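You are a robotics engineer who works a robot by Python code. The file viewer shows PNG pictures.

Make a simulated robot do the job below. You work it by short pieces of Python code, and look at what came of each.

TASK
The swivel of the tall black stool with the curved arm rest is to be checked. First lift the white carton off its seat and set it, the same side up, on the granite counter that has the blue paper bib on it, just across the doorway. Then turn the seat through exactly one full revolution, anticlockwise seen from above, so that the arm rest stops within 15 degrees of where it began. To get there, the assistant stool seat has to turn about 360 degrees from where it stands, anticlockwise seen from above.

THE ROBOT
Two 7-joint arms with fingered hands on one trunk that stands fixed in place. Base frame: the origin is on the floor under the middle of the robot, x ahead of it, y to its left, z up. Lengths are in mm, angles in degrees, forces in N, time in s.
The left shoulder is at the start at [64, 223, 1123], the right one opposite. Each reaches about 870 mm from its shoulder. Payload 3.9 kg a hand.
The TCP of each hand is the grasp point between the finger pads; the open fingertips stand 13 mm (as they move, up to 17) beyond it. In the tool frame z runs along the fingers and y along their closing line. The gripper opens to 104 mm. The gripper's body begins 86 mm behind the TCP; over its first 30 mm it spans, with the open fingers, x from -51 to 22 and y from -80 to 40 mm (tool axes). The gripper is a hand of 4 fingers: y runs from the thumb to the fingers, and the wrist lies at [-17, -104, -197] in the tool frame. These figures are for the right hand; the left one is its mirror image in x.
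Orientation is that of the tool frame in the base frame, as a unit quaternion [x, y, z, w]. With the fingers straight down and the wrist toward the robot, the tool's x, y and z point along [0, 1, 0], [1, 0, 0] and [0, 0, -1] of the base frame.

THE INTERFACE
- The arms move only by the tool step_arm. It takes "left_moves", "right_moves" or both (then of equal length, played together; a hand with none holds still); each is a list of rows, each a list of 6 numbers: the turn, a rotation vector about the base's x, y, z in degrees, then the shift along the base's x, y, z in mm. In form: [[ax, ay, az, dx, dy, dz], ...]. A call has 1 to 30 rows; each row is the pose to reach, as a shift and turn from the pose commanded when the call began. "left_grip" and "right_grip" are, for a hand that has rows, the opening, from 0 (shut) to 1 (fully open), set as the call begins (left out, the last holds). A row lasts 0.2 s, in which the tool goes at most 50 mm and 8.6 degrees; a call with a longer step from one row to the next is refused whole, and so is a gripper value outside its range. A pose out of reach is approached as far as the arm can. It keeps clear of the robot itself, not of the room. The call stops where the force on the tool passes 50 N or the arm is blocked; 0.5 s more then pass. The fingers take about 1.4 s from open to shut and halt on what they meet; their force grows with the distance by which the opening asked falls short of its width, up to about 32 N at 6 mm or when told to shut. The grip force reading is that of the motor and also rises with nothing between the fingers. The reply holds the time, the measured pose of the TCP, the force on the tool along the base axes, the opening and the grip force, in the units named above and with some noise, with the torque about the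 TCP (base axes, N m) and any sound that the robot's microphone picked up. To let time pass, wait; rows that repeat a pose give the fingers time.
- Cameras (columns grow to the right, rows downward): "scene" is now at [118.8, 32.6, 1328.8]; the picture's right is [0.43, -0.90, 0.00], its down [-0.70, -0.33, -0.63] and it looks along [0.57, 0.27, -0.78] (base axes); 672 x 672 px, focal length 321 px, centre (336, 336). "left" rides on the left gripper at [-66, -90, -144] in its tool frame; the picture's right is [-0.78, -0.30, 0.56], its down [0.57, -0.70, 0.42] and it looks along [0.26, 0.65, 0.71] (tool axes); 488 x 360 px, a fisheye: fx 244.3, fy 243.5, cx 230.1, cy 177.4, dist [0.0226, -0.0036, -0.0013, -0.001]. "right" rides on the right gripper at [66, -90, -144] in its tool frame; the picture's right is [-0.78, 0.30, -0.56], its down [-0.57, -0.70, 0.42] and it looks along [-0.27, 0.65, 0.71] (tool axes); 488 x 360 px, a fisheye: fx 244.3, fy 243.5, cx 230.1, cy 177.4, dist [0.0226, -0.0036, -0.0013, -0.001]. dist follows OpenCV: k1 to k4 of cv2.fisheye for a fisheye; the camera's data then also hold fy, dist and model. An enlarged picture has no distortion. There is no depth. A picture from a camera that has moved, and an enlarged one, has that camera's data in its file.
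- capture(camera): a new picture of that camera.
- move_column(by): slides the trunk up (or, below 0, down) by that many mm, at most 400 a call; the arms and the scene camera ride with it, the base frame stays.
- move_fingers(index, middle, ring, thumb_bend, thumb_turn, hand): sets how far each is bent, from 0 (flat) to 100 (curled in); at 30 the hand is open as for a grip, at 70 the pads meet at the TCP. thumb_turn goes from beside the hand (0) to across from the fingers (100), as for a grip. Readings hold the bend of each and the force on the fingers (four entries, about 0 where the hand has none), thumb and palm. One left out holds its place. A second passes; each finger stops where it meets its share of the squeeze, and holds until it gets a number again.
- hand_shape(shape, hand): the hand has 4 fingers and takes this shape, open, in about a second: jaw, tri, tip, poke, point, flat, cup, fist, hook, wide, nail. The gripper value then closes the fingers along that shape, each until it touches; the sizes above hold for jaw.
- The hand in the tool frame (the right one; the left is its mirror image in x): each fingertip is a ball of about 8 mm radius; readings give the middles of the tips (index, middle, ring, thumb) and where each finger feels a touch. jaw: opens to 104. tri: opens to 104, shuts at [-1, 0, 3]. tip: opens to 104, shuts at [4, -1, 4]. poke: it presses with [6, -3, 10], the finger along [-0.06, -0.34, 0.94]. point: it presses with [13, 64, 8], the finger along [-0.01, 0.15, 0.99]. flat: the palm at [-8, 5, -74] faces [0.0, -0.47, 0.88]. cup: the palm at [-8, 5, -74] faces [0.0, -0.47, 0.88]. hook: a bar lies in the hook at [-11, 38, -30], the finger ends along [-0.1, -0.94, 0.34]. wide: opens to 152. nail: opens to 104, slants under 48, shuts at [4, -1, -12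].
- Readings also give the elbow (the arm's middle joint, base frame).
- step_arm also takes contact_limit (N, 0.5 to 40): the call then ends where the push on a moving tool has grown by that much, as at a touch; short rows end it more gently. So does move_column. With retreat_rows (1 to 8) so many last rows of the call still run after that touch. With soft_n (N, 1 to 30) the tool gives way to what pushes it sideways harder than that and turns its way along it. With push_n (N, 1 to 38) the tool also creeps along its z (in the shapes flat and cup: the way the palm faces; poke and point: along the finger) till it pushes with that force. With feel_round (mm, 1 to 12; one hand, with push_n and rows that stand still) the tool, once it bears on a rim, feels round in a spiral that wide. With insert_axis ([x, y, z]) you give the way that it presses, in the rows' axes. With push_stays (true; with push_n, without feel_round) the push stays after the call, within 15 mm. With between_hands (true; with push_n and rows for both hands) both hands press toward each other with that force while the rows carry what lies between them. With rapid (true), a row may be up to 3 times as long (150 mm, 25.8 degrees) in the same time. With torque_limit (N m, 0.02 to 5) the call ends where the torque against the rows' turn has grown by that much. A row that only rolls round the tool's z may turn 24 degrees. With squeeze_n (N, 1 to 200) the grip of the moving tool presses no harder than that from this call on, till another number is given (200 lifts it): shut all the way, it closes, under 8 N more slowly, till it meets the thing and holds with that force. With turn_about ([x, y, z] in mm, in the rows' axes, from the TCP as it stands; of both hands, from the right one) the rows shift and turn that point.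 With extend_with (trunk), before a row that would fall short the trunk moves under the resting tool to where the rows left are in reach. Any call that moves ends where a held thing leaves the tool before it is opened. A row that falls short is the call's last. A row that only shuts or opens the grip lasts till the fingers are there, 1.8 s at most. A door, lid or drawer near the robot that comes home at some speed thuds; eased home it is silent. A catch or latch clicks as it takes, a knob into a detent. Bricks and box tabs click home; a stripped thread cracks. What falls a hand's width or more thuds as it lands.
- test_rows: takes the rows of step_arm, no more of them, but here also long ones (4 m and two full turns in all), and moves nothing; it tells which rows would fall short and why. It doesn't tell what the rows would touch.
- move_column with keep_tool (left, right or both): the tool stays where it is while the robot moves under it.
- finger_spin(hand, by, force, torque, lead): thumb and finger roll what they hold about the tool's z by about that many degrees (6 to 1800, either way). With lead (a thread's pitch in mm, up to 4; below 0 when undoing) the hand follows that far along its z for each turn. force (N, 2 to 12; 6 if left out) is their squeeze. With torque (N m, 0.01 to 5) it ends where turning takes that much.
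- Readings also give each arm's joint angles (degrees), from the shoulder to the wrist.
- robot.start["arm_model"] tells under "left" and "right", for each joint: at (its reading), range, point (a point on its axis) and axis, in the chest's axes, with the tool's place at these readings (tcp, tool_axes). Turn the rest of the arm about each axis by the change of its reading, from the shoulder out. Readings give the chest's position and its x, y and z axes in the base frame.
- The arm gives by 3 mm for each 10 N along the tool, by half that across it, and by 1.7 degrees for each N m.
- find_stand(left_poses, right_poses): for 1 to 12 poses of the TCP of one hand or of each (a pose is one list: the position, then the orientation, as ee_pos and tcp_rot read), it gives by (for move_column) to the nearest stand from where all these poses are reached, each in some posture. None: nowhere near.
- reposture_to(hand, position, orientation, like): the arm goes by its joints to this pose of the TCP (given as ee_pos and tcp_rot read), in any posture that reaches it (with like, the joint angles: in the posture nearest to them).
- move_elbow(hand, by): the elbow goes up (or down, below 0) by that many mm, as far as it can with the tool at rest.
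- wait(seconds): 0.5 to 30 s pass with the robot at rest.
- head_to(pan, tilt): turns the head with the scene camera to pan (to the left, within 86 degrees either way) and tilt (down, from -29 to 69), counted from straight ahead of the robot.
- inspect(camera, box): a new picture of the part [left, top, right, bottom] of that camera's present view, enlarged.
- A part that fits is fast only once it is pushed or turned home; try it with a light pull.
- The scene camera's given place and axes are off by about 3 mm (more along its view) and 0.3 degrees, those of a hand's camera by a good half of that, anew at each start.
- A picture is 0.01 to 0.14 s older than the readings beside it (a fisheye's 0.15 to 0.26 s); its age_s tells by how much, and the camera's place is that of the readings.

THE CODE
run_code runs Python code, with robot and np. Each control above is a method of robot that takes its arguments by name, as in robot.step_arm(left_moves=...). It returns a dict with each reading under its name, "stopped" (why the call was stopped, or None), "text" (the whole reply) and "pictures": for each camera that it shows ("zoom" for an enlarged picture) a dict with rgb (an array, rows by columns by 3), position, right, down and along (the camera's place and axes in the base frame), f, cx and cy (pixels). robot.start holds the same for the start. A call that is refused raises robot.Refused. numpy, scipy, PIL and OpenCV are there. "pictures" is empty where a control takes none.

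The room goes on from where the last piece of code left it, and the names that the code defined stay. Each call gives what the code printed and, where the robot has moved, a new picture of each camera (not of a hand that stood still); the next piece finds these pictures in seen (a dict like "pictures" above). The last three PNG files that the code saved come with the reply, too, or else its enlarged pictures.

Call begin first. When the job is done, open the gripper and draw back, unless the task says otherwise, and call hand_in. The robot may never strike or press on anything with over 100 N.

Request:
begin()

```text
The code runs in /workdir/runs/start0.
time_s: 0.0
left_ee_pos: [340.2, 504.0, 1084.6]
left_tcp_rot: [0.707, 0.707, 0.001, 0.0]
left_force: [0.1, -0.9, 1.1]
left_torque: [-0.01, -0.01, 0.01]
left_finger_gap: 103.8
left_grasp_force: 0.1
left_shape: jaw
left_bend: [30.0, 30.0, 30.0, 30.0, 98.0]
left_finger forces: [0.0, 0.0, 0.1, 0.0, 0.0, 0.0]
left_fingertips: [[-12.5, 59.2, 3.0], [10.8, 60.3, 3.5], [35.8, 60.3, -0.7], [0.3, -59.8, 1.0]]
left_joint angles: [-16.2, 59.4, 64.2, 129.4, 83.9, -106.5, 9.2]
left_elbow: [20.8, 485.4, 1004.5]
right_ee_pos: [529.6, 65.4, 1076.6]
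right_tcp_rot: [0.707, 0.707, 0.001, -0.001]
right_force: [0.8, -0.4, -0.3]
right_torque: [-0.02, -0.03, 0.0]
right_finger_gap: 103.9
right_grasp_force: 0.1
right_shape: jaw
right_bend: [30.0, 30.0, 30.0, 30.0, 98.0]
right_finger forces: [0.0, 0.1, 0.0, 0.0, 0.0, 0.0]
right_fingertips: [[11.8, 59.1, 2.9], [-10.3, 60.5, 3.1], [-35.1, 59.2, -0.2], [0.2, -60.3, 0.7]]
right_joint angles: [96.1, 38.9, -59.6, 92.2, -113.1, 94.4, -110.1]
right_elbow: [365.0, -283.7, 1214.7]
trunk travel left (down, up): [-575.0, 365.0]
chest position: [0.7, -0.6, 1122.3]
chest axes: [[1.0, -0.0002, -0.0001], [0.0002, 1.0, -0.0002], [0.0001, 0.0002, 1.0]]
head pan, tilt: [25.3, 51.2]
at 0 s; pictures: scene, right, left
```

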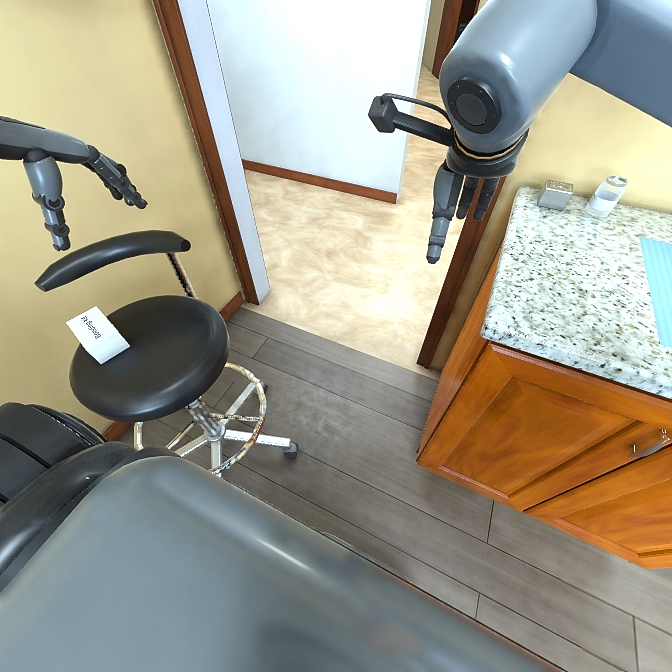

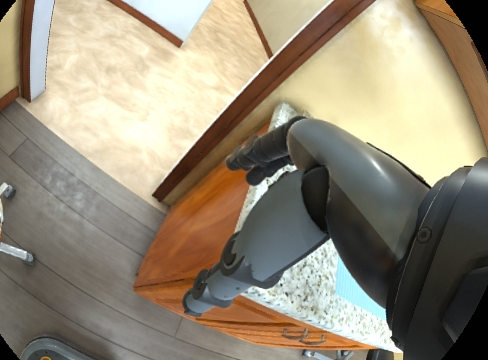

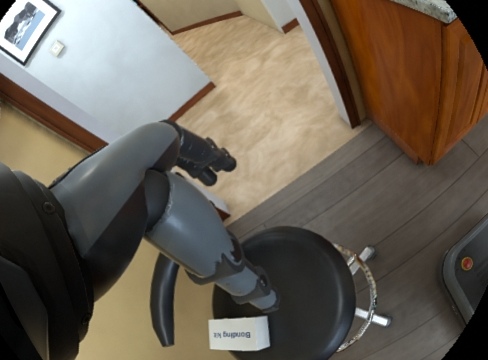

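```python
print(robot.start.keys())
print(robot.start['arm_model'])
for k,v in robot.start['pictures'].items():
    print(k,{a:b for a,b in v.items() if a!='rgb'})
r=robot.inspect(camera='scene',box=[20,200,320,500])
print(r['text'])
print({a:b for a,b in r['pictures']['zoom'].items() if a!='rgb'})
```

```text
dict_keys(['stopped', 'text', 'time_s', 'left_ee_pos', 'left_tcp_rot', 'left_force', 'left_torque', 'left_finger_gap', 'left_grasp_force', 'left_shape', 'left_bend', 'left_finger forces', 'left_fingertips', 'left_joint angles', 'left_elbow', 'right_ee_pos', 'right_tcp_rot', 'right_force', 'right_torque', 'right_finger_gap', 'right_grasp_force', 'right_shape', 'right_bend', 'right_finger forces', 'right_fingertips', 'right_joint angles', 'right_elbow', 'trunk travel left (down, up)', 'chest position', 'chest axes', 'head pan, tilt', 'pictures', 'arm_model'])
{'left': {'at': [-16.24, 59.38, 64.17, 129.44, 83.86, -106.47, 9.22], 'range': [[-66.0, 170.0], [-23.0, 147.0], [-147.0, 147.0], [2.0, 144.0], [-164.0, 164.0], [-115.0, 115.0], [-172.0, 172.0]], 'point': [[69.8, 153.4, 0.1], [64.1, 222.6, 0.9], [46.1, 296.5, -40.8], [21.7, 483.9, -119.3], [91.9, 496.2, -31.5], [235.4, 521.3, 159.0], [268.5, 521.3, 115.1]], 'axis': [[0.0, -0.9553, -0.2957], [0.9601, 0.0827, -0.2671], [0.2072, -0.8519, 0.481], [0.7824, -0.1509, -0.6043], [-0.5852, 0.154, -0.7961], [-0.1282, -0.987, -0.0966], [-0.6019, 0.0, 0.7986]], 'slides': [False, False, False, False, False, False, False], 'tcp': [339.8, 504.5, -37.6], 'tool_axes': [[0.0003, 1.0, 0.0002], [1.0, -0.0003, 0.0001], [0.0001, 0.0002, -1.0]]}, 'right': {'at': [96.05, 38.93, -59.63, 92.24, -113.1, 94.38, -110.12], 'range': [[-66.0, 170.0], [-23.0, 147.0], [-147.0, 147.0], [2.0, 144.0], [-164.0, 164.0], [-115.0, 115.0], [-172.0, 172.0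]], 'point': [[69.8, -153.7, 0.1], [90.3, -216.5, 21.7], [170.4, -244.7, 39.4], [365.2, -283.0, 88.7], [417.9, -189.5, 124.2], [424.6, 48.7, 151.5], [457.7, 48.7, 107.6]], 'axis': [[0.0, -0.9554, 0.2954], [0.1055, -0.2937, -0.9501], [0.9237, -0.3249, 0.2031], [-0.2773, -0.2011, 0.9395], [0.2281, 0.9361, 0.2677], [-0.7498, 0.3443, -0.5651], [0.6019, 0.0001, -0.7985]], 'slides': [False, False, False, False, False, False, False], 'tcp': [529.1, 65.5, -45.0], 'tool_axes': [[0.0002, 1.0, 0.0003], [1.0, -0.0002, 0.0002], [0.0002, 0.0003, -1.0]]}}
scene {'position': array([ 118.8,   32.6, 1328.8]), 'right': array([ 4.277e-01, -9.039e-01,  1.000e-04]), 'down': array([-0.7045, -0.3334, -0.6265]), 'along': array([ 0.5664,  0.2679, -0.7794]), 'f': 320.8, 'cx': 336.0, 'cy': 336.0, 'age_s': 0.094}
right {'position': array([ 439.3,  131.8, 1219.8]), 'right': array([ 0.296 , -0.7756,  0.5575]), 'down': array([-0.7011, -0.5728, -0.4248]), 'along': array([ 0.6488, -0.2651, -0.7133]), 'f': 244.3, 'cx': 230.1, 'cy': 177.4, 'fy': 243.5, 'dist': array([ 0.0226, -0.0036, -0.0013, -0.001 ]), 'model': 'fisheye', 'age_s': 0.203}
left {'position': array([ 249.9,  439.8, 1228.1]), 'right': array([-0.2963, -0.7763, -0.5564]), 'down': array([-0.7017,  0.5721, -0.4245]), 'along': array([ 0.6479,  0.2647, -0.7143]), 'f': 244.3, 'cx': 230.1, 'cy': 177.4, 'fy': 243.5, 'dist': array([ 0.0226, -0.0036, -0.0013, -0.001 ]), 'model': 'fisheye', 'age_s': 0.22}
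2.24 times; it has an f, cx and cy of its own
{'position': array([ 118.8,   32.6, 1328.8]), 'right': array([ 4.277e-01, -9.039e-01,  1.000e-04]), 'down': array([-0.7045, -0.3334, -0.6265]), 'along': array([ 0.5664,  0.2679, -0.7794]), 'f': 718.6, 'cx': 707.8, 'cy': 304.6, 'age_s': 0.094}
at 0 s; pictures: 002_zoom.png
```

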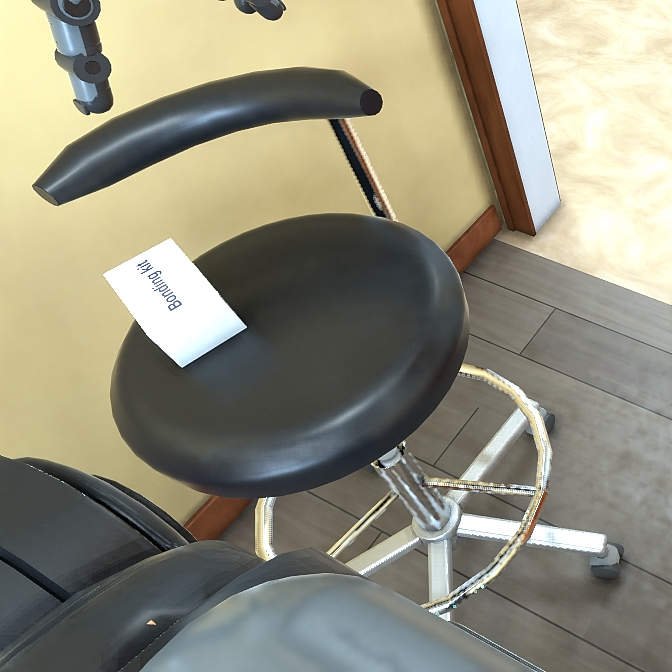

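```python
import cv2, json
from PIL import Image, ImageDraw
from scipy.spatial.transform import Rotation as Rot
np.set_printoptions(precision=2,suppress=True,linewidth=160)
P={}
for k,v in robot.start['pictures'].items(): P['s_'+k]=v
def ray(p,u,v):
    if p.get('model')=='fisheye':
        K=np.array([[p['f'],0,p['cx']],[0,p['fy'],p['cy']],[0,0,1.]])
        x=(u-p['cx'])/p['f']; y=(v-p['cy'])/p['fy']
        td=np.hypot(x,y); k=p['dist']; t=td
        for i in range(20):
            t=td/(1+k[0]*t**2+k[1]*t**4+k[2]*t**6+k[3]*t**8)
        s=np.sin(t)/max(td,1e-9)
        c=np.array([x*s,y*s,np.cos(t)])
    else:
        c=np.array([(u-p['cx'])/p['f'],(v-p['cy'])/p.get('fy',p['f']),1.])
    d=c[0]*p['right']+c[1]*p['down']+c[2]*p['along']
    return np.array(p['position'],float),d/np.linalg.norm(d)
def proj(p,X):
    X=np.atleast_2d(np.array(X,float))-p['position']
    c=np.stack([X@p['right'],X@p['down'],X@p['along']],1)
    if p.get('model')=='fisheye':
        r=np.hypot(c[:,0],c[:,1]); t=np.arctan2(r,c[:,2]); k=p['dist']
        td=t*(1+k[0]*t**2+k[1]*t**4+k[2]*t**6+k[3]*t**8)
        return np.stack([p['cx']+p['f']*td*c[:,0]/r,p['cy']+p['fy']*td*c[:,1]/r],1)
    return np.stack([p['cx']+p['f']*c[:,0]/c[:,2],p['cy']+p.get('fy',p['f'])*c[:,1]/c[:,2]],1)
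def onz(p,u,v,z):
    o,d=ray(p,u,v); return o+d*(z-o[2])/d[2]
def tri(*obs):
    A=np.zeros((3,3));b=np.zeros(3);R=[]
    for p,u,v in obs:
        o,d=ray(p,u,v);M=np.eye(3)-np.outer(d,d);A+=M;b+=M@o;R.append((o,M))
    X=np.linalg.solve(A,b)
    return X,[round(float(np.linalg.norm(M@(X-o))),1) for o,M in R]
def save(p,name,scale=1):
    im=Image.fromarray(p['rgb'])
    if scale!=1: im=im.resize((int(im.width*scale),int(im.height*scale)),Image.LANCZOS)
    im.save(name)
def cap(cam,name=None):
    p=robot.capture(camera=cam)['pictures'][cam]
    if name: P[name]=p
    return p
def zoom(cam,box,name=None):
    p=robot.inspect(camera=cam,box=box)['pictures']['zoom']
    if name: P[name]=p
    return p
P['z0']=r['pictures']['zoom']
r=robot.head_to(pan=65,tilt=40)
save(cap('scene','h1'),'a.png')
r=robot.head_to(pan=-30,tilt=40)
save(cap('scene','h2'),'b.png')
r=robot.head_to(pan=65,tilt=15)
print(r['text'])
```

```text
time_s: 5.7
left_ee_pos: [340.1, 504.0, 1084.6]
left_tcp_rot: [0.707, 0.707, 0.001, 0.0]
left_force: [-0.6, -0.5, 0.1]
left_torque: [-0.02, 0.01, -0.01]
left_finger_gap: 103.8
left_grasp_force: 0.1
left_shape: jaw
left_bend: [30.0, 30.0, 30.0, 30.0, 98.0]
left_finger forces: [0.0, 0.0, 0.1, 0.1, 0.0, 0.0]
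left_fingertips: [[-12.5, 59.2, 3.0], [10.8, 60.3, 3.5], [35.8, 60.3, -0.7], [0.3, -59.8, 1.0]]
left_joint angles: [-16.2, 59.4, 64.2, 129.4, 83.9, -106.5, 9.2]
left_elbow: [20.8, 485.4, 1004.5]
right_ee_pos: [529.6, 65.5, 1076.6]
right_tcp_rot: [0.707, 0.707, 0.001, -0.001]
right_force: [0.5, 0.3, 0.9]
right_torque: [0.0, 0.0, -0.01]
right_finger_gap: 103.9
right_grasp_force: 0.0
right_shape: jaw
right_bend: [30.0, 30.0, 30.0, 30.0, 98.0]
right_finger forces: [0.0, 0.0, 0.0, 0.0, 0.0, 0.0]
right_fingertips: [[11.8, 59.1, 2.9], [-10.3, 60.5, 3.1], [-35.1, 59.2, -0.2], [0.2, -60.3, 0.7]]
right_joint angles: [96.1, 38.9, -59.6, 92.2, -113.1, 94.4, -110.1]
right_elbow: [365.0, -283.7, 1214.7]
trunk travel left (down, up): [-575.0, 365.0]
chest position: [0.6, -0.6, 1122.3]
chest axes: [[1.0, 0.0, -0.0001], [0.0, 1.0, -0.0002], [0.0001, 0.0002, 1.0]]
head pan, tilt: [65.0, 14.9]
at 6 s; pictures: scene, a.png, b.png
```

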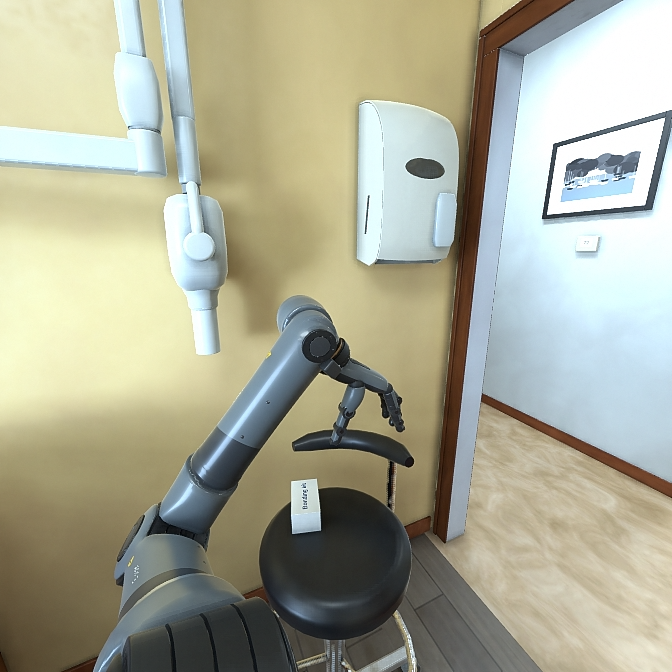

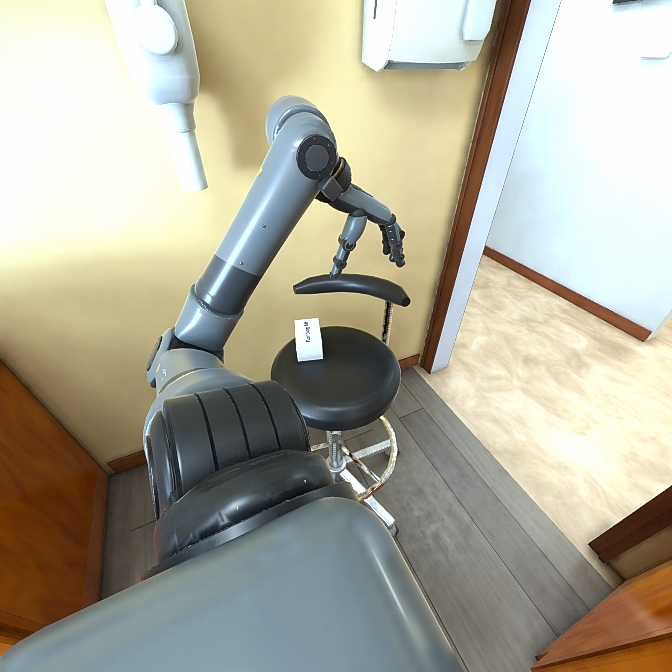

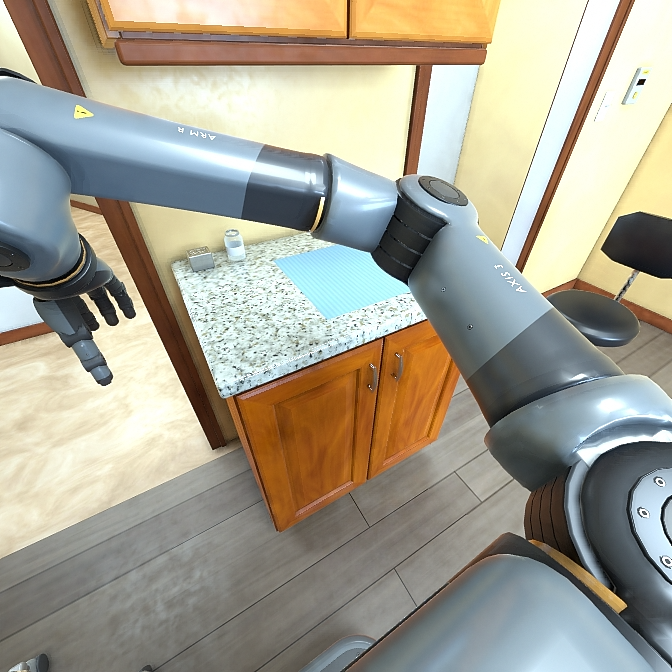

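```python
P['h3']=seen['scene']
r=robot.head_to(pan=60,tilt=35)
p=cap('scene','h4')
c=proj(p,[[280,620,680]]);print(c)
z=zoom('scene',[230,270,450,490],'z1')
z2=zoom('left',[140,190,400,360],'z2')
print(z2['rgb'].shape)
```

```text
[[293.69 421.46]]
(488, 488, 3)
at 7 s; pictures: scene, 011_zoom.png, 012_zoom.png
```

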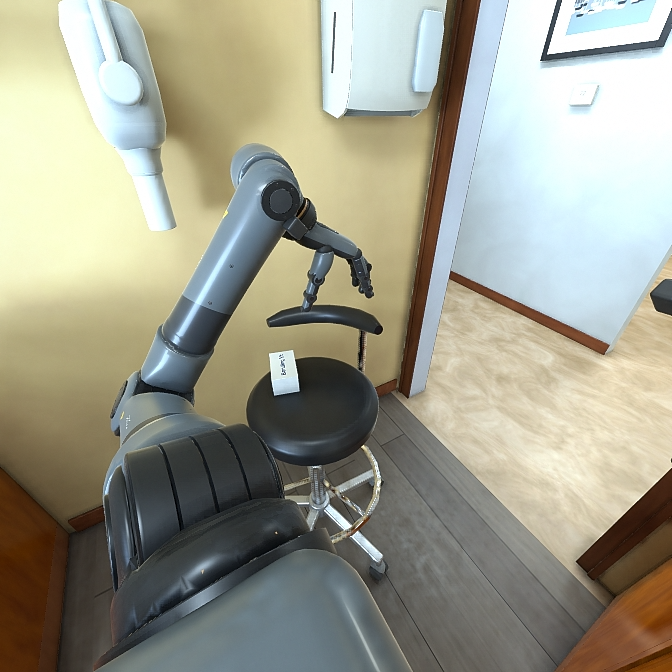

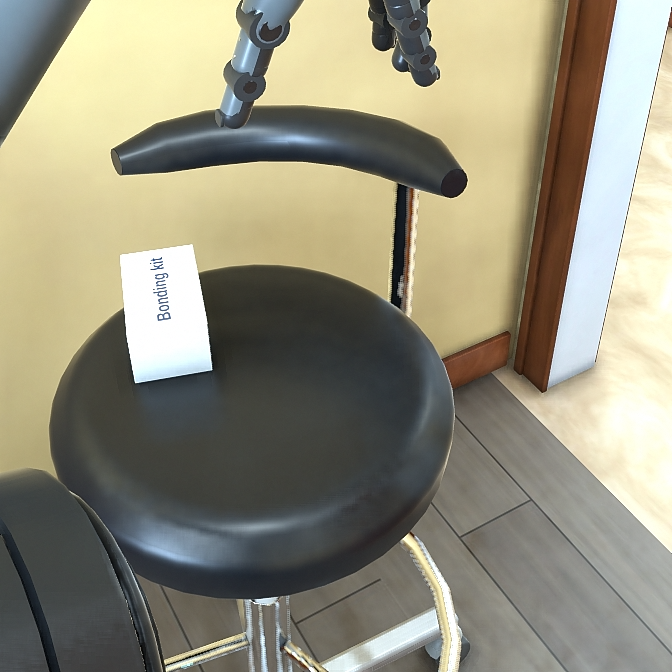

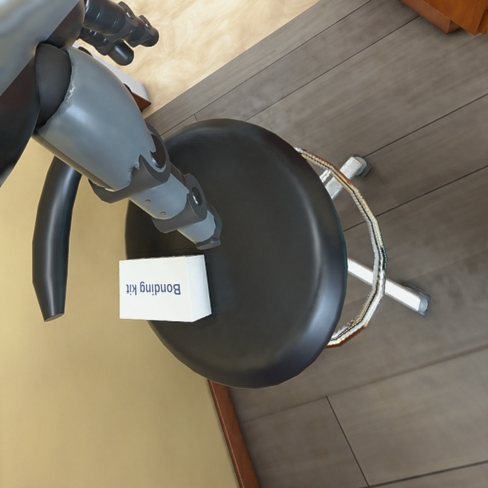

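```python
z1=P['z1'];z2=P['z2']
for n,a,b in [('farL',(121,254),(120,318)),('farR',(192,244),(119,261)),('botL',(136,383),(211,314)),('botR',(213,371),(204,255)),('armend',(116,161),(54,318))]:
    print(n,tri((z1,*a),(z2,*b)))
print(tri((z1,121,254),(P['z0'],103,274),(z2,120,318)))
zz=zoom('scene',[255,335,325,405],'z3')
zz=zoom('left',[195,300,285,360],'z4')
for n,(u,v) in dict(jambL=(545,392),wall=(512,362)).items(): print(n,onz(z1,u,v,0))
s=P['s_scene']
for n,(u,v) in dict(jambL=(258,304),jambR=(418,364),cab=(418,462),caster=(290,455)).items(): print(n,onz(s,u,v,0))
```

```text
farL (array([288.61, 791.43, 789.75]), [2.1, 2.1])
farR (array([352.89, 776.83, 785.96]), [2.5, 2.5])
botL (array([255.98, 688.61, 728.87]), [2.5, 2.5])
botR (array([320.6 , 669.15, 727.5 ]), [2.7, 2.7])
armend (array([312.58, 846.04, 854.23]), [1.7, 1.7])
(array([291.01, 799.54, 779.32]), [3.0, 3.6, 3.5])
jambL [1106.06  993.82    0.  ]
wall [1103.06 1087.45    0.  ]
jambL [1106.1   998.13    0.  ]
jambR [1097.39   44.95    0.  ]
cab [635.86 -89.33   0.  ]
caster [438.9  392.23   0.  ]
at 7 s; pictures: 014_zoom.png, 015_zoom.png
```

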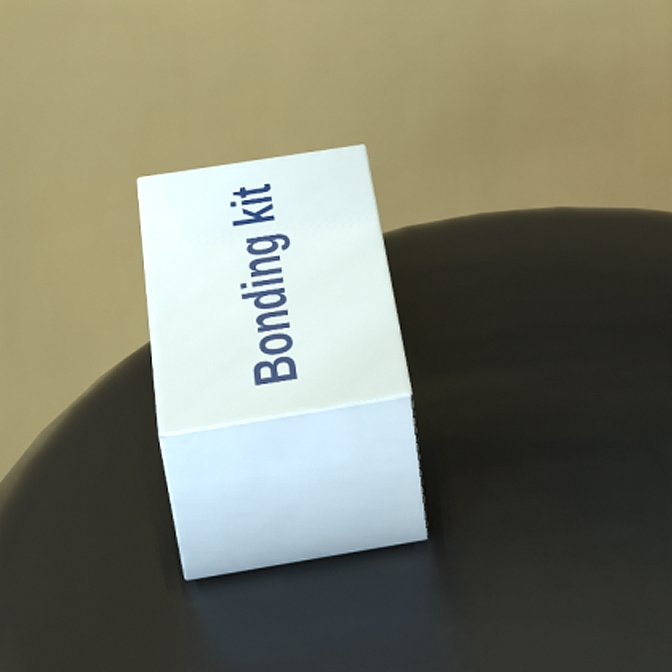

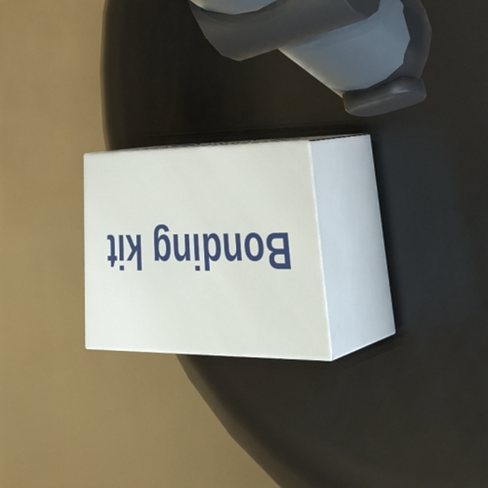

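```python
s=P['s_scene'];R0=P['s_right'];L0=P['s_left'];h2=P['h2']
print('front corner',tri((s,483,335),(h2,222,397),(L0,450,21)))
print('back corner',tri((s,520,187),(h2,172,264),(R0,281,101)))
print('cab bottom',tri((s,418,462),(h2,278,531),(R0,134,290),(L0,430,165)))
print('bib corner',tri((s,661,345),(h2,328,319),(R0,335,292)))
zz=zoom('right',[120,80,420,360],'z5')
r=robot.head_to(pan=-15,tilt=15)
p=cap('scene','h5')
```

```text
front corner (array([553.07, -50.73, 883.76]), [2.5, 0.6, 2.4])
back corner (array([1155.26,  -55.15,  879.92]), [4.1, 1.5, 3.0])
cab bottom (array([583.99, -75.32, 117.91]), [6.3, 2.4, 6.1, 2.9])
bib corner (array([ 633.94, -315.22,  908.54]), [2.0, 1.8, 0.8])
at 9 s; pictures: scene, 016_zoom.png
```

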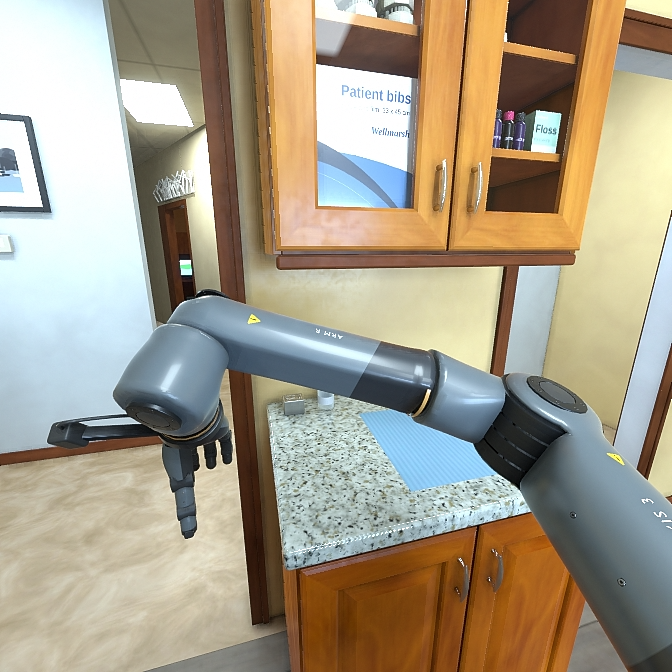

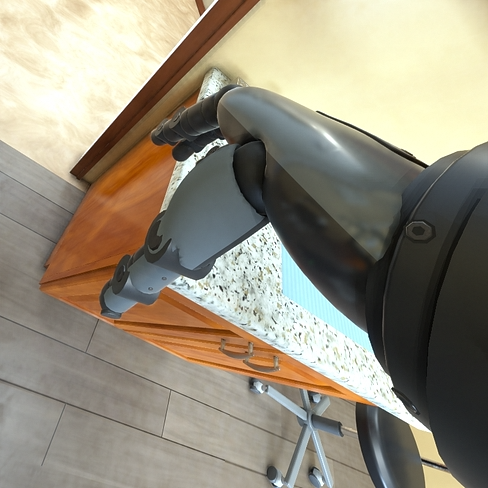

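```python
r=robot.head_to(pan=-80,tilt=40)
p=cap('scene','h6')
def quat(yaw=0,pitch=0,roll=0):
    R0=Rot.from_matrix(np.array([[0,1,0],[1,0,0],[0,0,-1.]]).T)
    return (Rot.from_euler('z',yaw,degrees=True)*Rot.from_euler('y',pitch,degrees=True)*Rot.from_euler('x',roll,degrees=True)*R0).as_quat()
for pos,y in [([305,730,765],-16),([680,-170,940],-16),([680,-170,940],-45),([680,-170,940],-90),([305,730,765],74)]:
    r=robot.find_stand(left_poses=[list(pos)+list(map(float,quat(y)))]);print(pos,y,r['text'])
```

```text
[305, 730, 765] -16 by: -100.0
[680, -170, 940] -16 by: None
[680, -170, 940] -45 by: None
[680, -170, 940] -90 by: None
[305, 730, 765] 74 by: 0.0
at 11 s; pictures: scene
```

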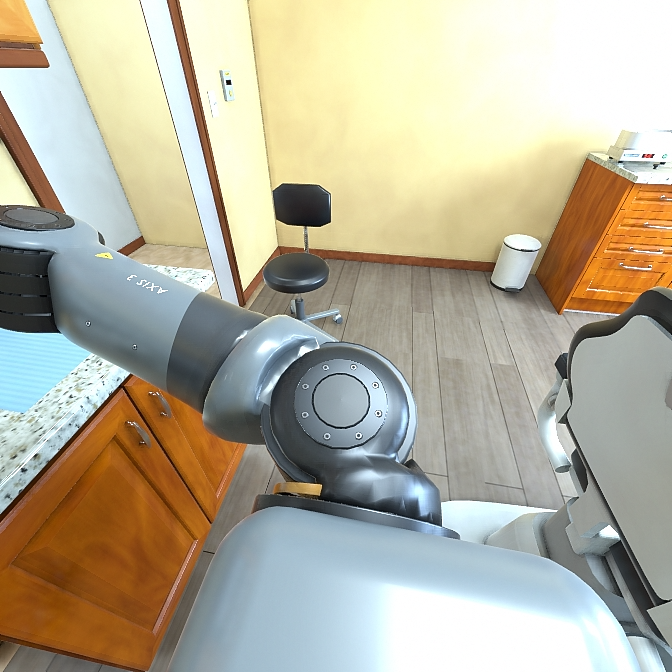

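```python
AM=robot.start['arm_model']
def fk(hand,q,chest=(0.6,-0.6,1122.3),pts=False):
    m=AM[hand];Rm=np.eye(3);t=np.zeros(3);PP=[]
    for i in range(7):
        a=np.array(m['axis'][i]);a=a/np.linalg.norm(a);p=np.array(m['point'][i])
        PP.append(Rm@p+t+chest)
        Ri=Rot.from_rotvec(a*np.radians(q[i]-m['at'][i])).as_matrix()
        t=Rm@(p-Ri@p)+t;Rm=Rm@Ri
    pos=Rm@np.array(m['tcp'])+t+chest
    Rt=Rm@np.array(m['tool_axes']).T
    return (pos,Rt,np.array(PP)) if pts else (pos,Rt)
print(fk('left',AM['left']['at'],pts=True))
for pos in ([620,-120,940],[640,-130,940],[680,-170,940]):
  for y in (-30,-60):
    for pitch in (0,-20,-35):
      r=robot.find_stand(left_poses=[list(pos)+list(map(float,quat(y,pitch)))]);print(pos,y,pitch,r['text'])
print(Rot.from_quat(quat(0,-20)).as_matrix())
```

```text
(array([ 340.4,  503.9, 1084.7]), array([[ 0.,  1.,  0.],
       [ 1., -0.,  0.],
       [ 0.,  0., -1.]]), array([[  70.4,  152.8, 1122.4],
       [  64.7,  222. , 1123.2],
       [  46.7,  295.9, 1081.5],
       [  22.3,  483.3, 1003. ],
       [  92.5,  495.6, 1090.8],
       [ 236. ,  520.7, 1281.3],
       [ 269.1,  520.7, 1237.4]]))
[620, -120, 940] -30 0 by: 0.0
[620, -120, 940] -30 -20 by: 0.0
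[620, -120, 940] -30 -35 by: 0.0
[620, -120, 940] -60 0 by: 100.0
[620, -120, 940] -60 -20 by: 100.0
[620, -120, 940] -60 -35 by: 0.0
[640, -130, 940] -30 0 by: 0.0
[640, -130, 940] -30 -20 by: 0.0
[640, -130, 940] -30 -35 by: 0.0
[640, -130, 940] -60 0 by: 100.0
[640, -130, 940] -60 -20 by: 100.0
[640, -130, 940] -60 -35 by: 100.0
[680, -170, 940] -30 0 by: None
[680, -170, 940] -30 -20 by: 0.0
[680, -170, 940] -30 -35 by: -100.0
[680, -170, 940] -60 0 by: None
[680, -170, 940] -60 -20 by: 0.0
[680, -170, 940] -60 -35 by: 100.0
[[ 0.    0.94  0.34]
 [ 1.    0.    0.  ]
 [ 0.    0.34 -0.94]]
at 11 s; pictures: scene
```

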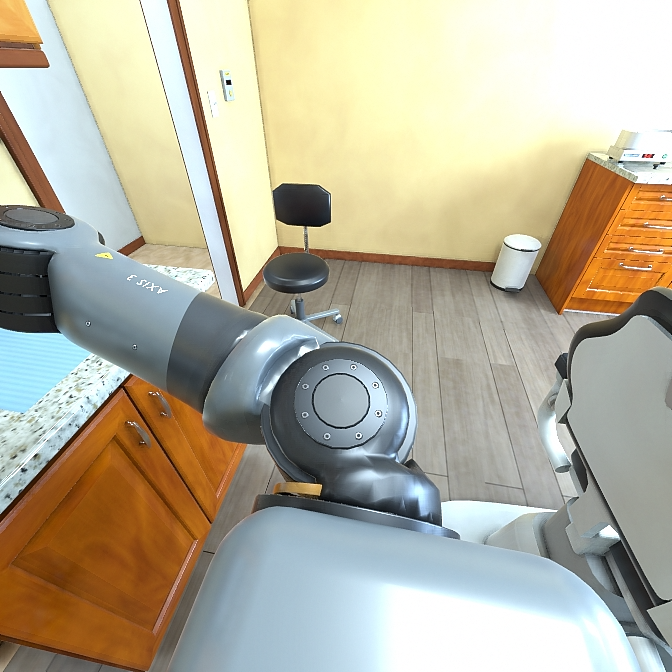

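```python
S={}
def upd(r):
    S.update({k:v for k,v in r.items() if k not in('pictures',)});return r
upd(robot.wait(seconds=0.5))
def pose(h): return np.array(S[h+'_ee_pos'],float),Rot.from_quat(S[h+'_tcp_rot'])
def rows_to(h,pos,q=None,step=35,astep=6,nmin=1):
    p0,R0=pose(h)
    d=np.array(pos,float)-p0
    rv=np.zeros(3) if q is None else (Rot.from_quat(q)*R0.inv()).as_rotvec(degrees=True)
    n=int(max(nmin,np.ceil(np.linalg.norm(d)/step),np.ceil(np.linalg.norm(rv)/astep)))
    return [[float(x) for x in np.r_[rv,d]*(i+1)/n] for i in range(n)]
def show(h):
    p,R=pose(h);M=R.as_matrix()
    print(h,'t',S['time_s'],'pos',p,'yaw %.1f'%np.degrees(np.arctan2(M[1,1],M[0,1])),'z',M[:,2],'F',S[h+'_force'],'T',S[h+'_torque'],'gap',S[h+'_finger_gap'],'gf',S[h+'_grasp_force'],'\n   q',S[h+'_joint angles'],'elb',S[h+'_elbow'],'ff',S[h+'_finger forces'],'chest',S['chest position'],'stop',S['stopped'])
    for l in S['text'].split('\n'):
        if any(w in l.lower() for w in('sound','heard','short','touch')): print('   !',l)
def go(h,pos,q=None,step=35,astep=6,test=False,**kw):
    rows=rows_to(h,pos,q,step,astep)
    if test:
        return robot.test_rows(**{h+'_moves':rows})['text']
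    assert len(rows)<=30,len(rows)
    r=upd(robot.step_arm(**{h+'_moves':rows},**kw));show(h);return r
print(go('right',[340,-480,1100],quat(0),test=True))
print(go('right',[300,-450,1080],quat(-20),test=True))
```

```text
right hand would fall short: row 15, 16, 17 (row 15: joint 2, 7 at its end (1 is at the shoulder); short by 25.0 mm and 0.0 degrees; another posture of the arm reaches the last pose; with extend_with the robot looks for a place from which the rows are in reach)
right fingertips at the last pose, as now bent (base frame): [[399.0, -468.0, 1097.0], [400.0, -491.0, 1096.0], [399.0, -515.0, 1101.0], [280.0, -480.0, 1099.0]]
right hand would fall short: row 14, 15, 16, 17 (row 14: joint 2 at its end (1 is at the shoulder); short by 6.0 mm and 0.0 degrees; another posture of the arm reaches the last pose; with extend_with the robot looks for a place from which the rows are in reach)
right fingertips at the last pose, as now bent (base frame): [[359.0, -459.0, 1077.0], [352.0, -481.0, 1076.0], [343.0, -503.0, 1081.0], [243.0, -429.0, 1079.0]]
at 11 s; pictures: scene
```

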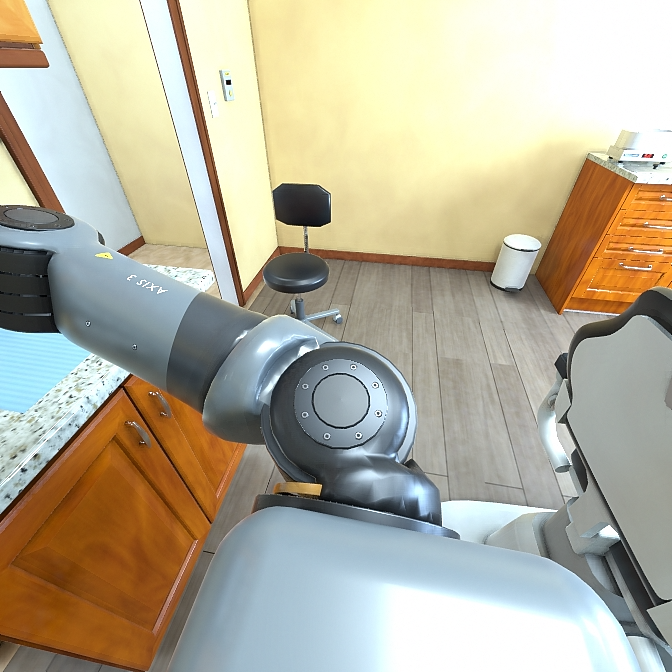

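```python
for pos,y in [([470,-480,1080],0),([450,-520,1080],20),([450,-520,1080],-20),([420,-560,1060],0)]:
    t=go('right',pos,quat(y),test=True);print(pos,y,t)
```

```text
[470, -480, 1080] 0 right hand would fall short: row 14, 15, 16 (row 14: joint 7 at its end (1 is at the shoulder); short by 8.0 mm and 0.0 degrees; another posture of the arm reaches the last pose; with extend_with the robot looks for a place from which the rows are in reach)
right fingertips at the last pose, as now bent (base frame): [[529.0, -468.0, 1077.0], [530.0, -491.0, 1076.0], [529.0, -515.0, 1081.0], [410.0, -480.0, 1079.0]]
[450, -520, 1080] 20 right hand would fall short: row 12, 13, 14, 15, 16, 17 (row 12: joint 7 at its end (1 is at the shoulder); short by 19.0 mm and 1.0 degrees; another posture of the arm reaches the last pose; with extend_with the robot looks for a place from which the rows are in reach)
right fingertips at the last pose, as now bent (base frame): [[501.0, -488.0, 1077.0], [510.0, -510.0, 1076.0], [517.0, -533.0, 1081.0], [393.0, -540.0, 1079.0]]
[450, -520, 1080] -20 every row is in reach
right fingertips at the last pose, as now bent (base frame): [[509.0, -529.0, 1077.0], [502.0, -551.0, 1076.0], [493.0, -573.0, 1081.0], [393.0, -499.0, 1079.0]]
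[420, -560, 1060] 0 right hand would fall short: row 15, 16, 17, 18, 19 (row 15: joint 7 at its end (1 is at the shoulder); short by 8.0 mm and 0.0 degrees; another posture of the arm reaches the last pose; with extend_with the robot looks for a place from which the rows are in reach)
right fingertips at the last pose, as now bent (base frame): [[479.0, -548.0, 1057.0], [480.0, -571.0, 1056.0], [479.0, -595.0, 1061.0], [360.0, -560.0, 1059.0]]
at 11 s; pictures: scene
```

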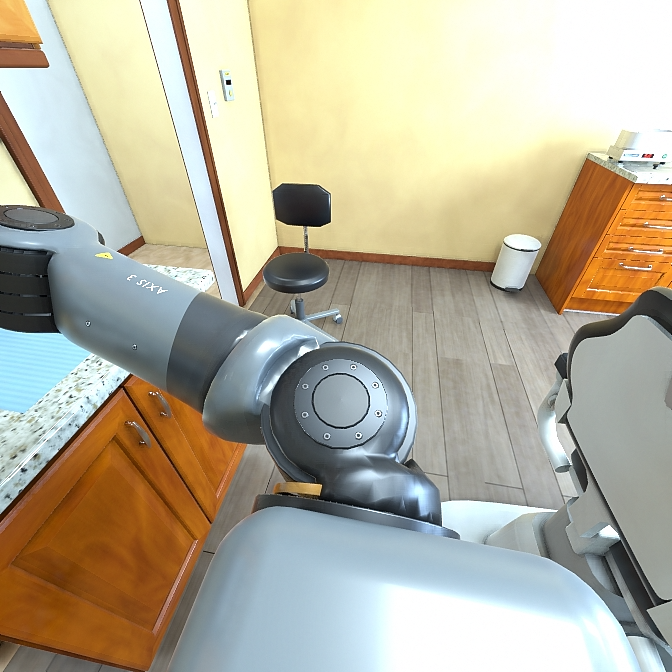

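```python
t=go('right',[390,-560,1090],quat(-45),test=True);print(t)
if 'every row' in t: go('right',[390,-560,1090],quat(-45))
upd(robot.head_to(pan=60,tilt=35))
print(go('left',[520,600,1085],quat(30),test=True))
print(go('left',[500,560,1085],quat(60),test=True))
print(go('left',[200,700,1085],quat(-15),test=True))
```

```text
every row is in reach
right fingertips at the last pose, as now bent (base frame): [[440.0, -593.0, 1087.0], [424.0, -610.0, 1086.0], [407.0, -626.0, 1091.0], [347.0, -517.0, 1089.0]]
right t 15.3 pos [ 390.3 -560.2 1090.1] yaw -44.8 z [ 0.  0. -1.] F [0.0, -0.3, -0.8] T [-0.03, 0.04, 0.0] gap 103.6 gf 0.0 
   q [70.6, 140.3, -69.4, 106.5, -82.1, 63.9, -145.0] elb [-34.1, -450.1, 1266.4] ff [0.1, 0.0, 0.0, 0.0, 0.0, 0.0] chest [1.1, -0.6, 1122.9] stop None
every row is in reach
left fingertips at the last pose, as now bent (base frame): [[577.0, 620.0, 1082.0], [566.0, 640.0, 1081.0], [554.0, 661.0, 1085.0], [468.0, 571.0, 1084.0]]
every row is in reach
left fingertips at the last pose, as now bent (base frame): [[540.0, 606.0, 1082.0], [520.0, 618.0, 1081.0], [499.0, 630.0, 1085.0], [470.0, 509.0, 1084.0]]
every row is in reach
left fingertips at the last pose, as now bent (base frame): [[254.0, 674.0, 1082.0], [260.0, 696.0, 1081.0], [267.0, 719.0, 1085.0], [142.0, 716.0, 1084.0]]
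at 18 s; pictures: scene, right
```

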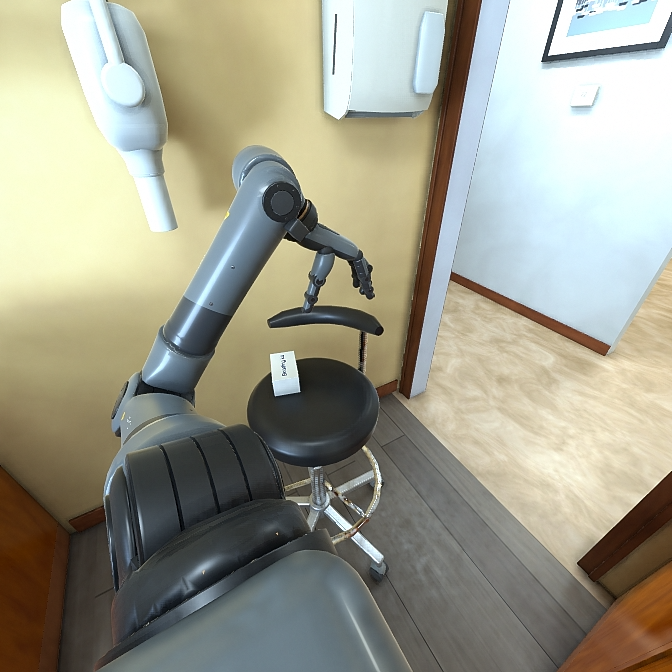

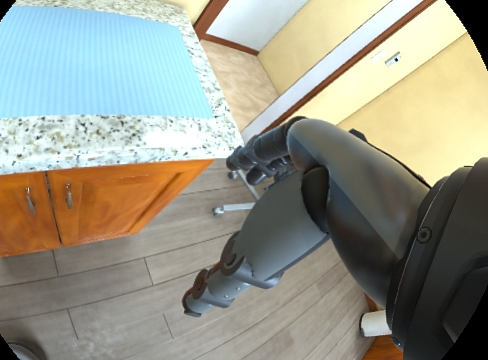

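```python
P['r1']=seen['right']
t=go('left',[540,560,1085],quat(90),test=True);print(t)
if 'every row' in t: go('left',[540,560,1085],quat(90))
upd(robot.wait(seconds=0.5))
p=cap('left','l1');save(p,'a.png',2)
print(p['position'])
```

```text
every row is in reach
left fingertips at the last pose, as now bent (base frame): [[552.0, 620.0, 1082.0], [529.0, 621.0, 1081.0], [505.0, 621.0, 1085.0], [540.0, 501.0, 1084.0]]
left t 21.6 pos [ 539.9  560.1 1085.6] yaw 90.0 z [ 0.  0. -1.] F [0.2, -0.1, -0.8] T [0.05, 0.02, 0.01] gap 103.8 gf 0.0 
   q [-35.6, 138.0, 25.4, 86.1, 96.2, -82.5, 102.8] elb [175.5, 419.4, 1306.5] ff [0.1, 0.1, 0.0, 0.0, 0.1, 0.0] chest [-0.5, -0.4, 1121.8] stop None
[ 605.4  470.4 1228.9]
at 22 s; pictures: scene, left, a.png
```

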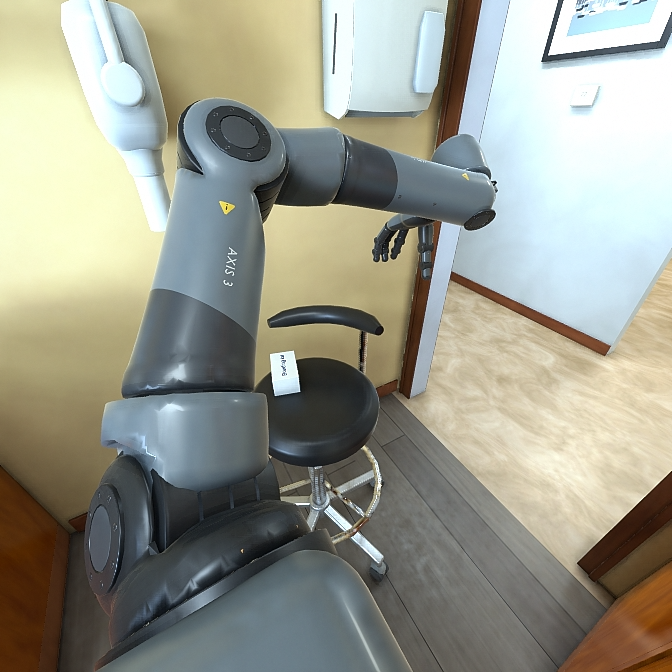

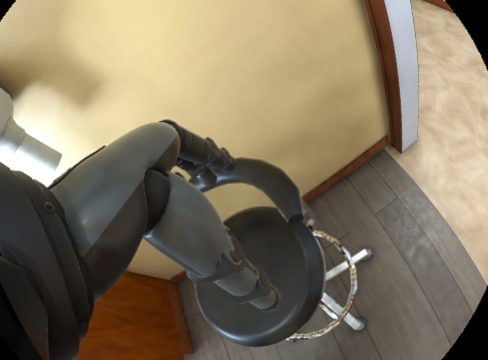

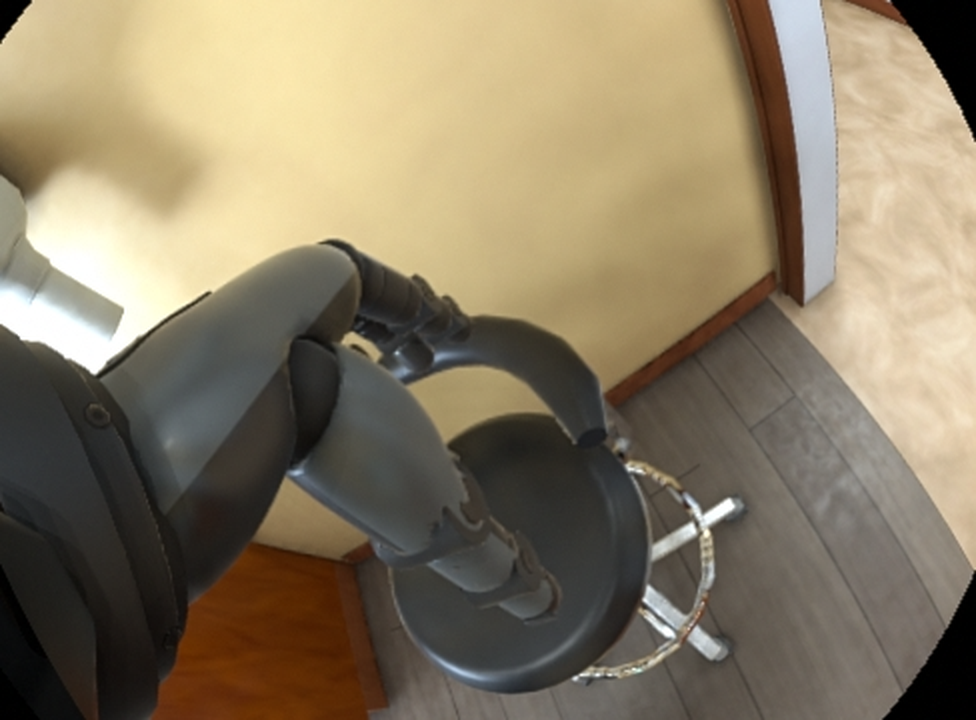

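```python
l1=P['l1'];p0,R0=pose('left');M=R0.as_matrix()
CAML=dict(pos=M.T@(l1['position']-p0),r=M.T@l1['right'],d=M.T@l1['down'],a=M.T@l1['along'])
def camat(pos,q):
    M=Rot.from_quat(q).as_matrix();c=dict(l1);c.update(position=np.array(pos)+M@CAML['pos'],right=M@CAML['r'],down=M@CAML['d'],along=M@CAML['a']);return c
pts=[[305,730,785],[312,846,854],[560,680,860],[360,650,725]]
for pos,y,pi,ro in [([540,560,1085],130,0,0),([540,560,1085],90,0,-25),([500,650,1085],130,0,-20),([500,600,1050],120,10,-20),([300,450,1050],90,10,-20)]:
    print(pos,y,pi,ro,proj(camat(pos,quat(y,pi,ro)),pts).round().tolist(),go('left',pos,quat(y,pi,ro),test=True).split('\n')[0])
zz=zoom('left',[200,130,400,360],'z6')
```

```text
[540, 560, 1085] 130 0 0 [[243.0, 180.0], [243.0, 124.0], [341.0, 192.0], [266.0, 221.0]] every row is in reach
[540, 560, 1085] 90 0 -25 [[134.0, 259.0], [120.0, 202.0], [245.0, 225.0], [173.0, 293.0]] every row is in reach
[500, 650, 1085] 130 0 -20 [[201.0, 232.0], [215.0, 173.0], [313.0, 279.0], [217.0, 280.0]] every row is in reach
[500, 600, 1050] 120 10 -20 [[179.0, 193.0], [184.0, 129.0], [304.0, 214.0], [204.0, 239.0]] every row is in reach
[300, 450, 1050] 90 10 -20 [[216.0, 148.0], [196.0, 95.0], [330.0, 99.0], [255.0, 179.0]] left hand would fall short: row 7, 8 (row 7: joint 4 at its end (1 is at the shoulder); short by 21.0 mm and 2.0 degrees; another posture of the arm reaches the last pose; with extend_with the robot looks for a place from which the rows are in reach)
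at 22 s; pictures: scene, 073_zoom.png
```

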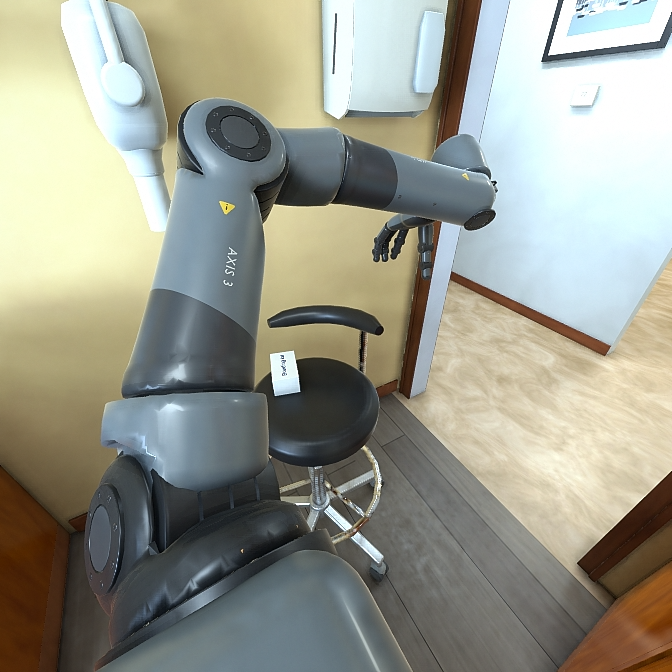

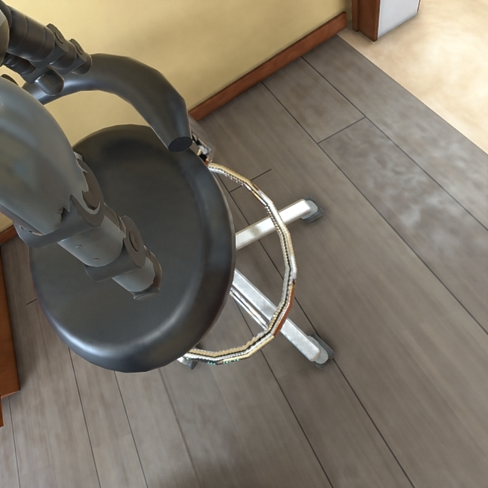

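```python
for pos,y,pi,ro in [([540,560,1085],130,0,25),([540,560,1085],110,0,35),([500,620,1085],120,0,30),([480,620,1085],100,0,35)]:
    print(pos,y,pi,ro,proj(camat(pos,quat(y,pi,ro)),pts).round().tolist(),go('left',pos,quat(y,pi,ro),test=True).split('\n')[0])
print(tri((P['z6'],180,145),(P['z1'],454,182),(P['z0'],371,102)))
```

```text
[540, 560, 1085] 130 0 25 [[289.0, 148.0], [270.0, 93.0], [380.0, 140.0], [322.0, 183.0]] left hand would fall short: row 5, 6, 7, 8 (row 5: joint 1, 2 at its end (1 is at the shoulder); short by 2.0 mm and 8.0 degrees; no clear posture reaches the last pose from here; it does with the tool turned by [28.0, -4.0, -9.0] degrees about the base axes; with extend_with the robot looks for a place from which the rows are in reach)
[540, 560, 1085] 110 0 35 [[294.0, 173.0], [260.0, 127.0], [367.0, 123.0], [337.0, 194.0]] left hand would fall short: row 4, 5, 6, 7 (row 4: joint 1, 2 at its end (1 is at the shoulder); short by 1.0 mm and 5.0 degrees; the last pose is in reach with the trunk moved by 100.0 mm; with extend_with the robot looks for a place from which the rows are in reach)
[500, 620, 1085] 120 0 30 [[305.0, 180.0], [277.0, 124.0], [409.0, 162.0], [347.0, 212.0]] left hand would fall short: row 5, 6, 7, 8 (row 5: joint 1, 2 at its end (1 is at the shoulder); short by 7.0 mm and 4.0 degrees; the last pose is in reach with the trunk moved by 50.0 mm; with extend_with the robot looks for a place from which the rows are in reach)
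[480, 620, 1085] 100 0 35 [[317.0, 203.0], [275.0, 156.0], [408.0, 133.0], [368.0, 221.0]] left hand would fall short: row 6, 7 (row 6: joint 1, 2 at its end (1 is at the shoulder); short by 9.0 mm and 4.0 degrees; another posture of the arm reaches the last pose; with extend_with the robot looks for a place from which the rows are in reach)
(array([549.46, 635.6 , 870.64]), [3.1, 1.6, 3.8])
at 22 s; pictures: scene
```

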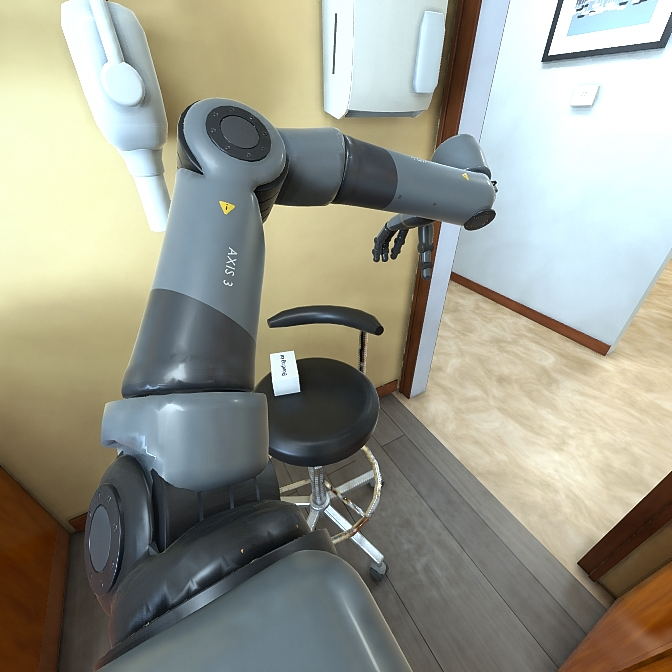

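```python
h4=P['h4'];h3=P['h3']
print('xray',tri((h4,162,229),(l1,58,162),(h3,207,353)))
print('wall',onz(l1,388,146,0),onz(h4,70,532,0))
for u,v in [(338,117),(417,115)]:
    o,d=ray(h4,u,v)
    print([ (o+d*(y-o[1])/d[1]).round() for y in (900,950,1000)])
for pos,y,pi,ro in [([250,700,1050],0,0,0),([250,720,1000],10,0,0),([250,700,1050],30,0,0),([250,700,1050],30,15,0)]:
    print(pos,y,pi,ro,proj(camat(pos,quat(y,pi,ro)),pts).round().tolist(),go('left',pos,quat(y,pi,ro),test=True).split('\n')[0])
```

```text
xray (array([ 123.53,  993.55, 1111.86]), [1.7, 1.4, 0.4])
wall [1068.48 1087.45    0.  ] [-513.91 1107.08    0.  ]
[array([ 577.,  900., 1339.]), array([ 606.,  950., 1338.]), array([ 636., 1000., 1337.])]
[array([ 831.,  900., 1342.]), array([ 876.,  950., 1341.]), array([ 921., 1000., 1340.])]
[250, 700, 1050] 0 0 0 [[293.0, 249.0], [219.0, 270.0], [246.0, 124.0], [324.0, 211.0]] every row is in reach
[250, 720, 1000] 10 0 0 [[298.0, 233.0], [212.0, 245.0], [264.0, 90.0], [339.0, 196.0]] every row is in reach
[250, 700, 1050] 30 0 0 [[306.0, 236.0], [231.0, 225.0], [316.0, 93.0], [355.0, 213.0]] every row is in reach
[250, 700, 1050] 30 15 0 [[285.0, 203.0], [210.0, 197.0], [291.0, 57.0], [330.0, 176.0]] every row is in reach
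at 22 s; pictures: scene
```

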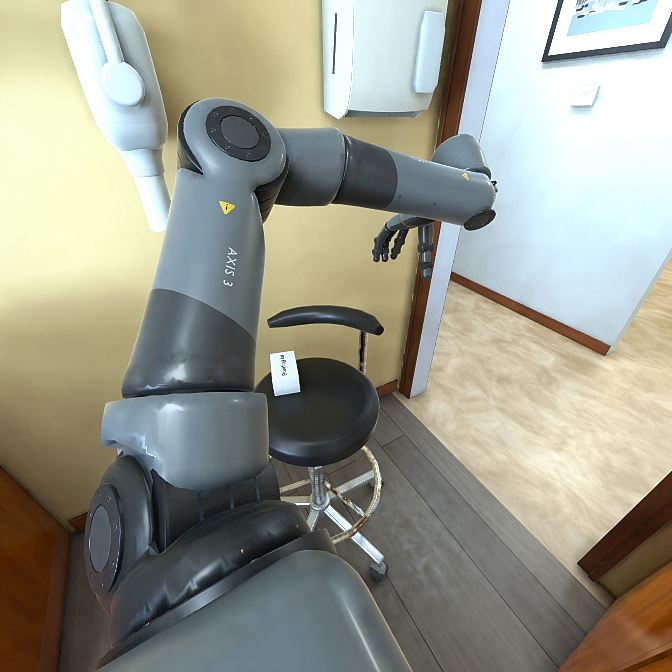

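```python
go('left',[230,720,1040],quat(10))
upd(robot.wait(seconds=0.5))
p=cap('left','l2');save(p,'a.png',2)
c=proj(p,[305,730,770])[0]
zz=zoom('left',[int(c[0]-55),int(c[1]-55),int(c[0]+55),int(c[1]+55)],'z7');save(zz,'b.png')
```

```text
left t 25.5 pos [ 229.7  721.2 1039.8] yaw 10.0 z [-0. -0. -1.] F [0.3, 0.5, -0.8] T [0.02, -0.01, -0.01] gap 103.8 gf 0.0 
   q [-28.8, 59.6, 76.5, 95.4, 78.5, -100.0, -21.7] elb [-27.8, 477.2, 1023.9] ff [0.0, 0.0, 0.1, 0.1, 0.0, 0.0] chest [-0.1, -0.2, 1124.7] stop None
at 26 s; pictures: scene, left, a.png, b.png
```

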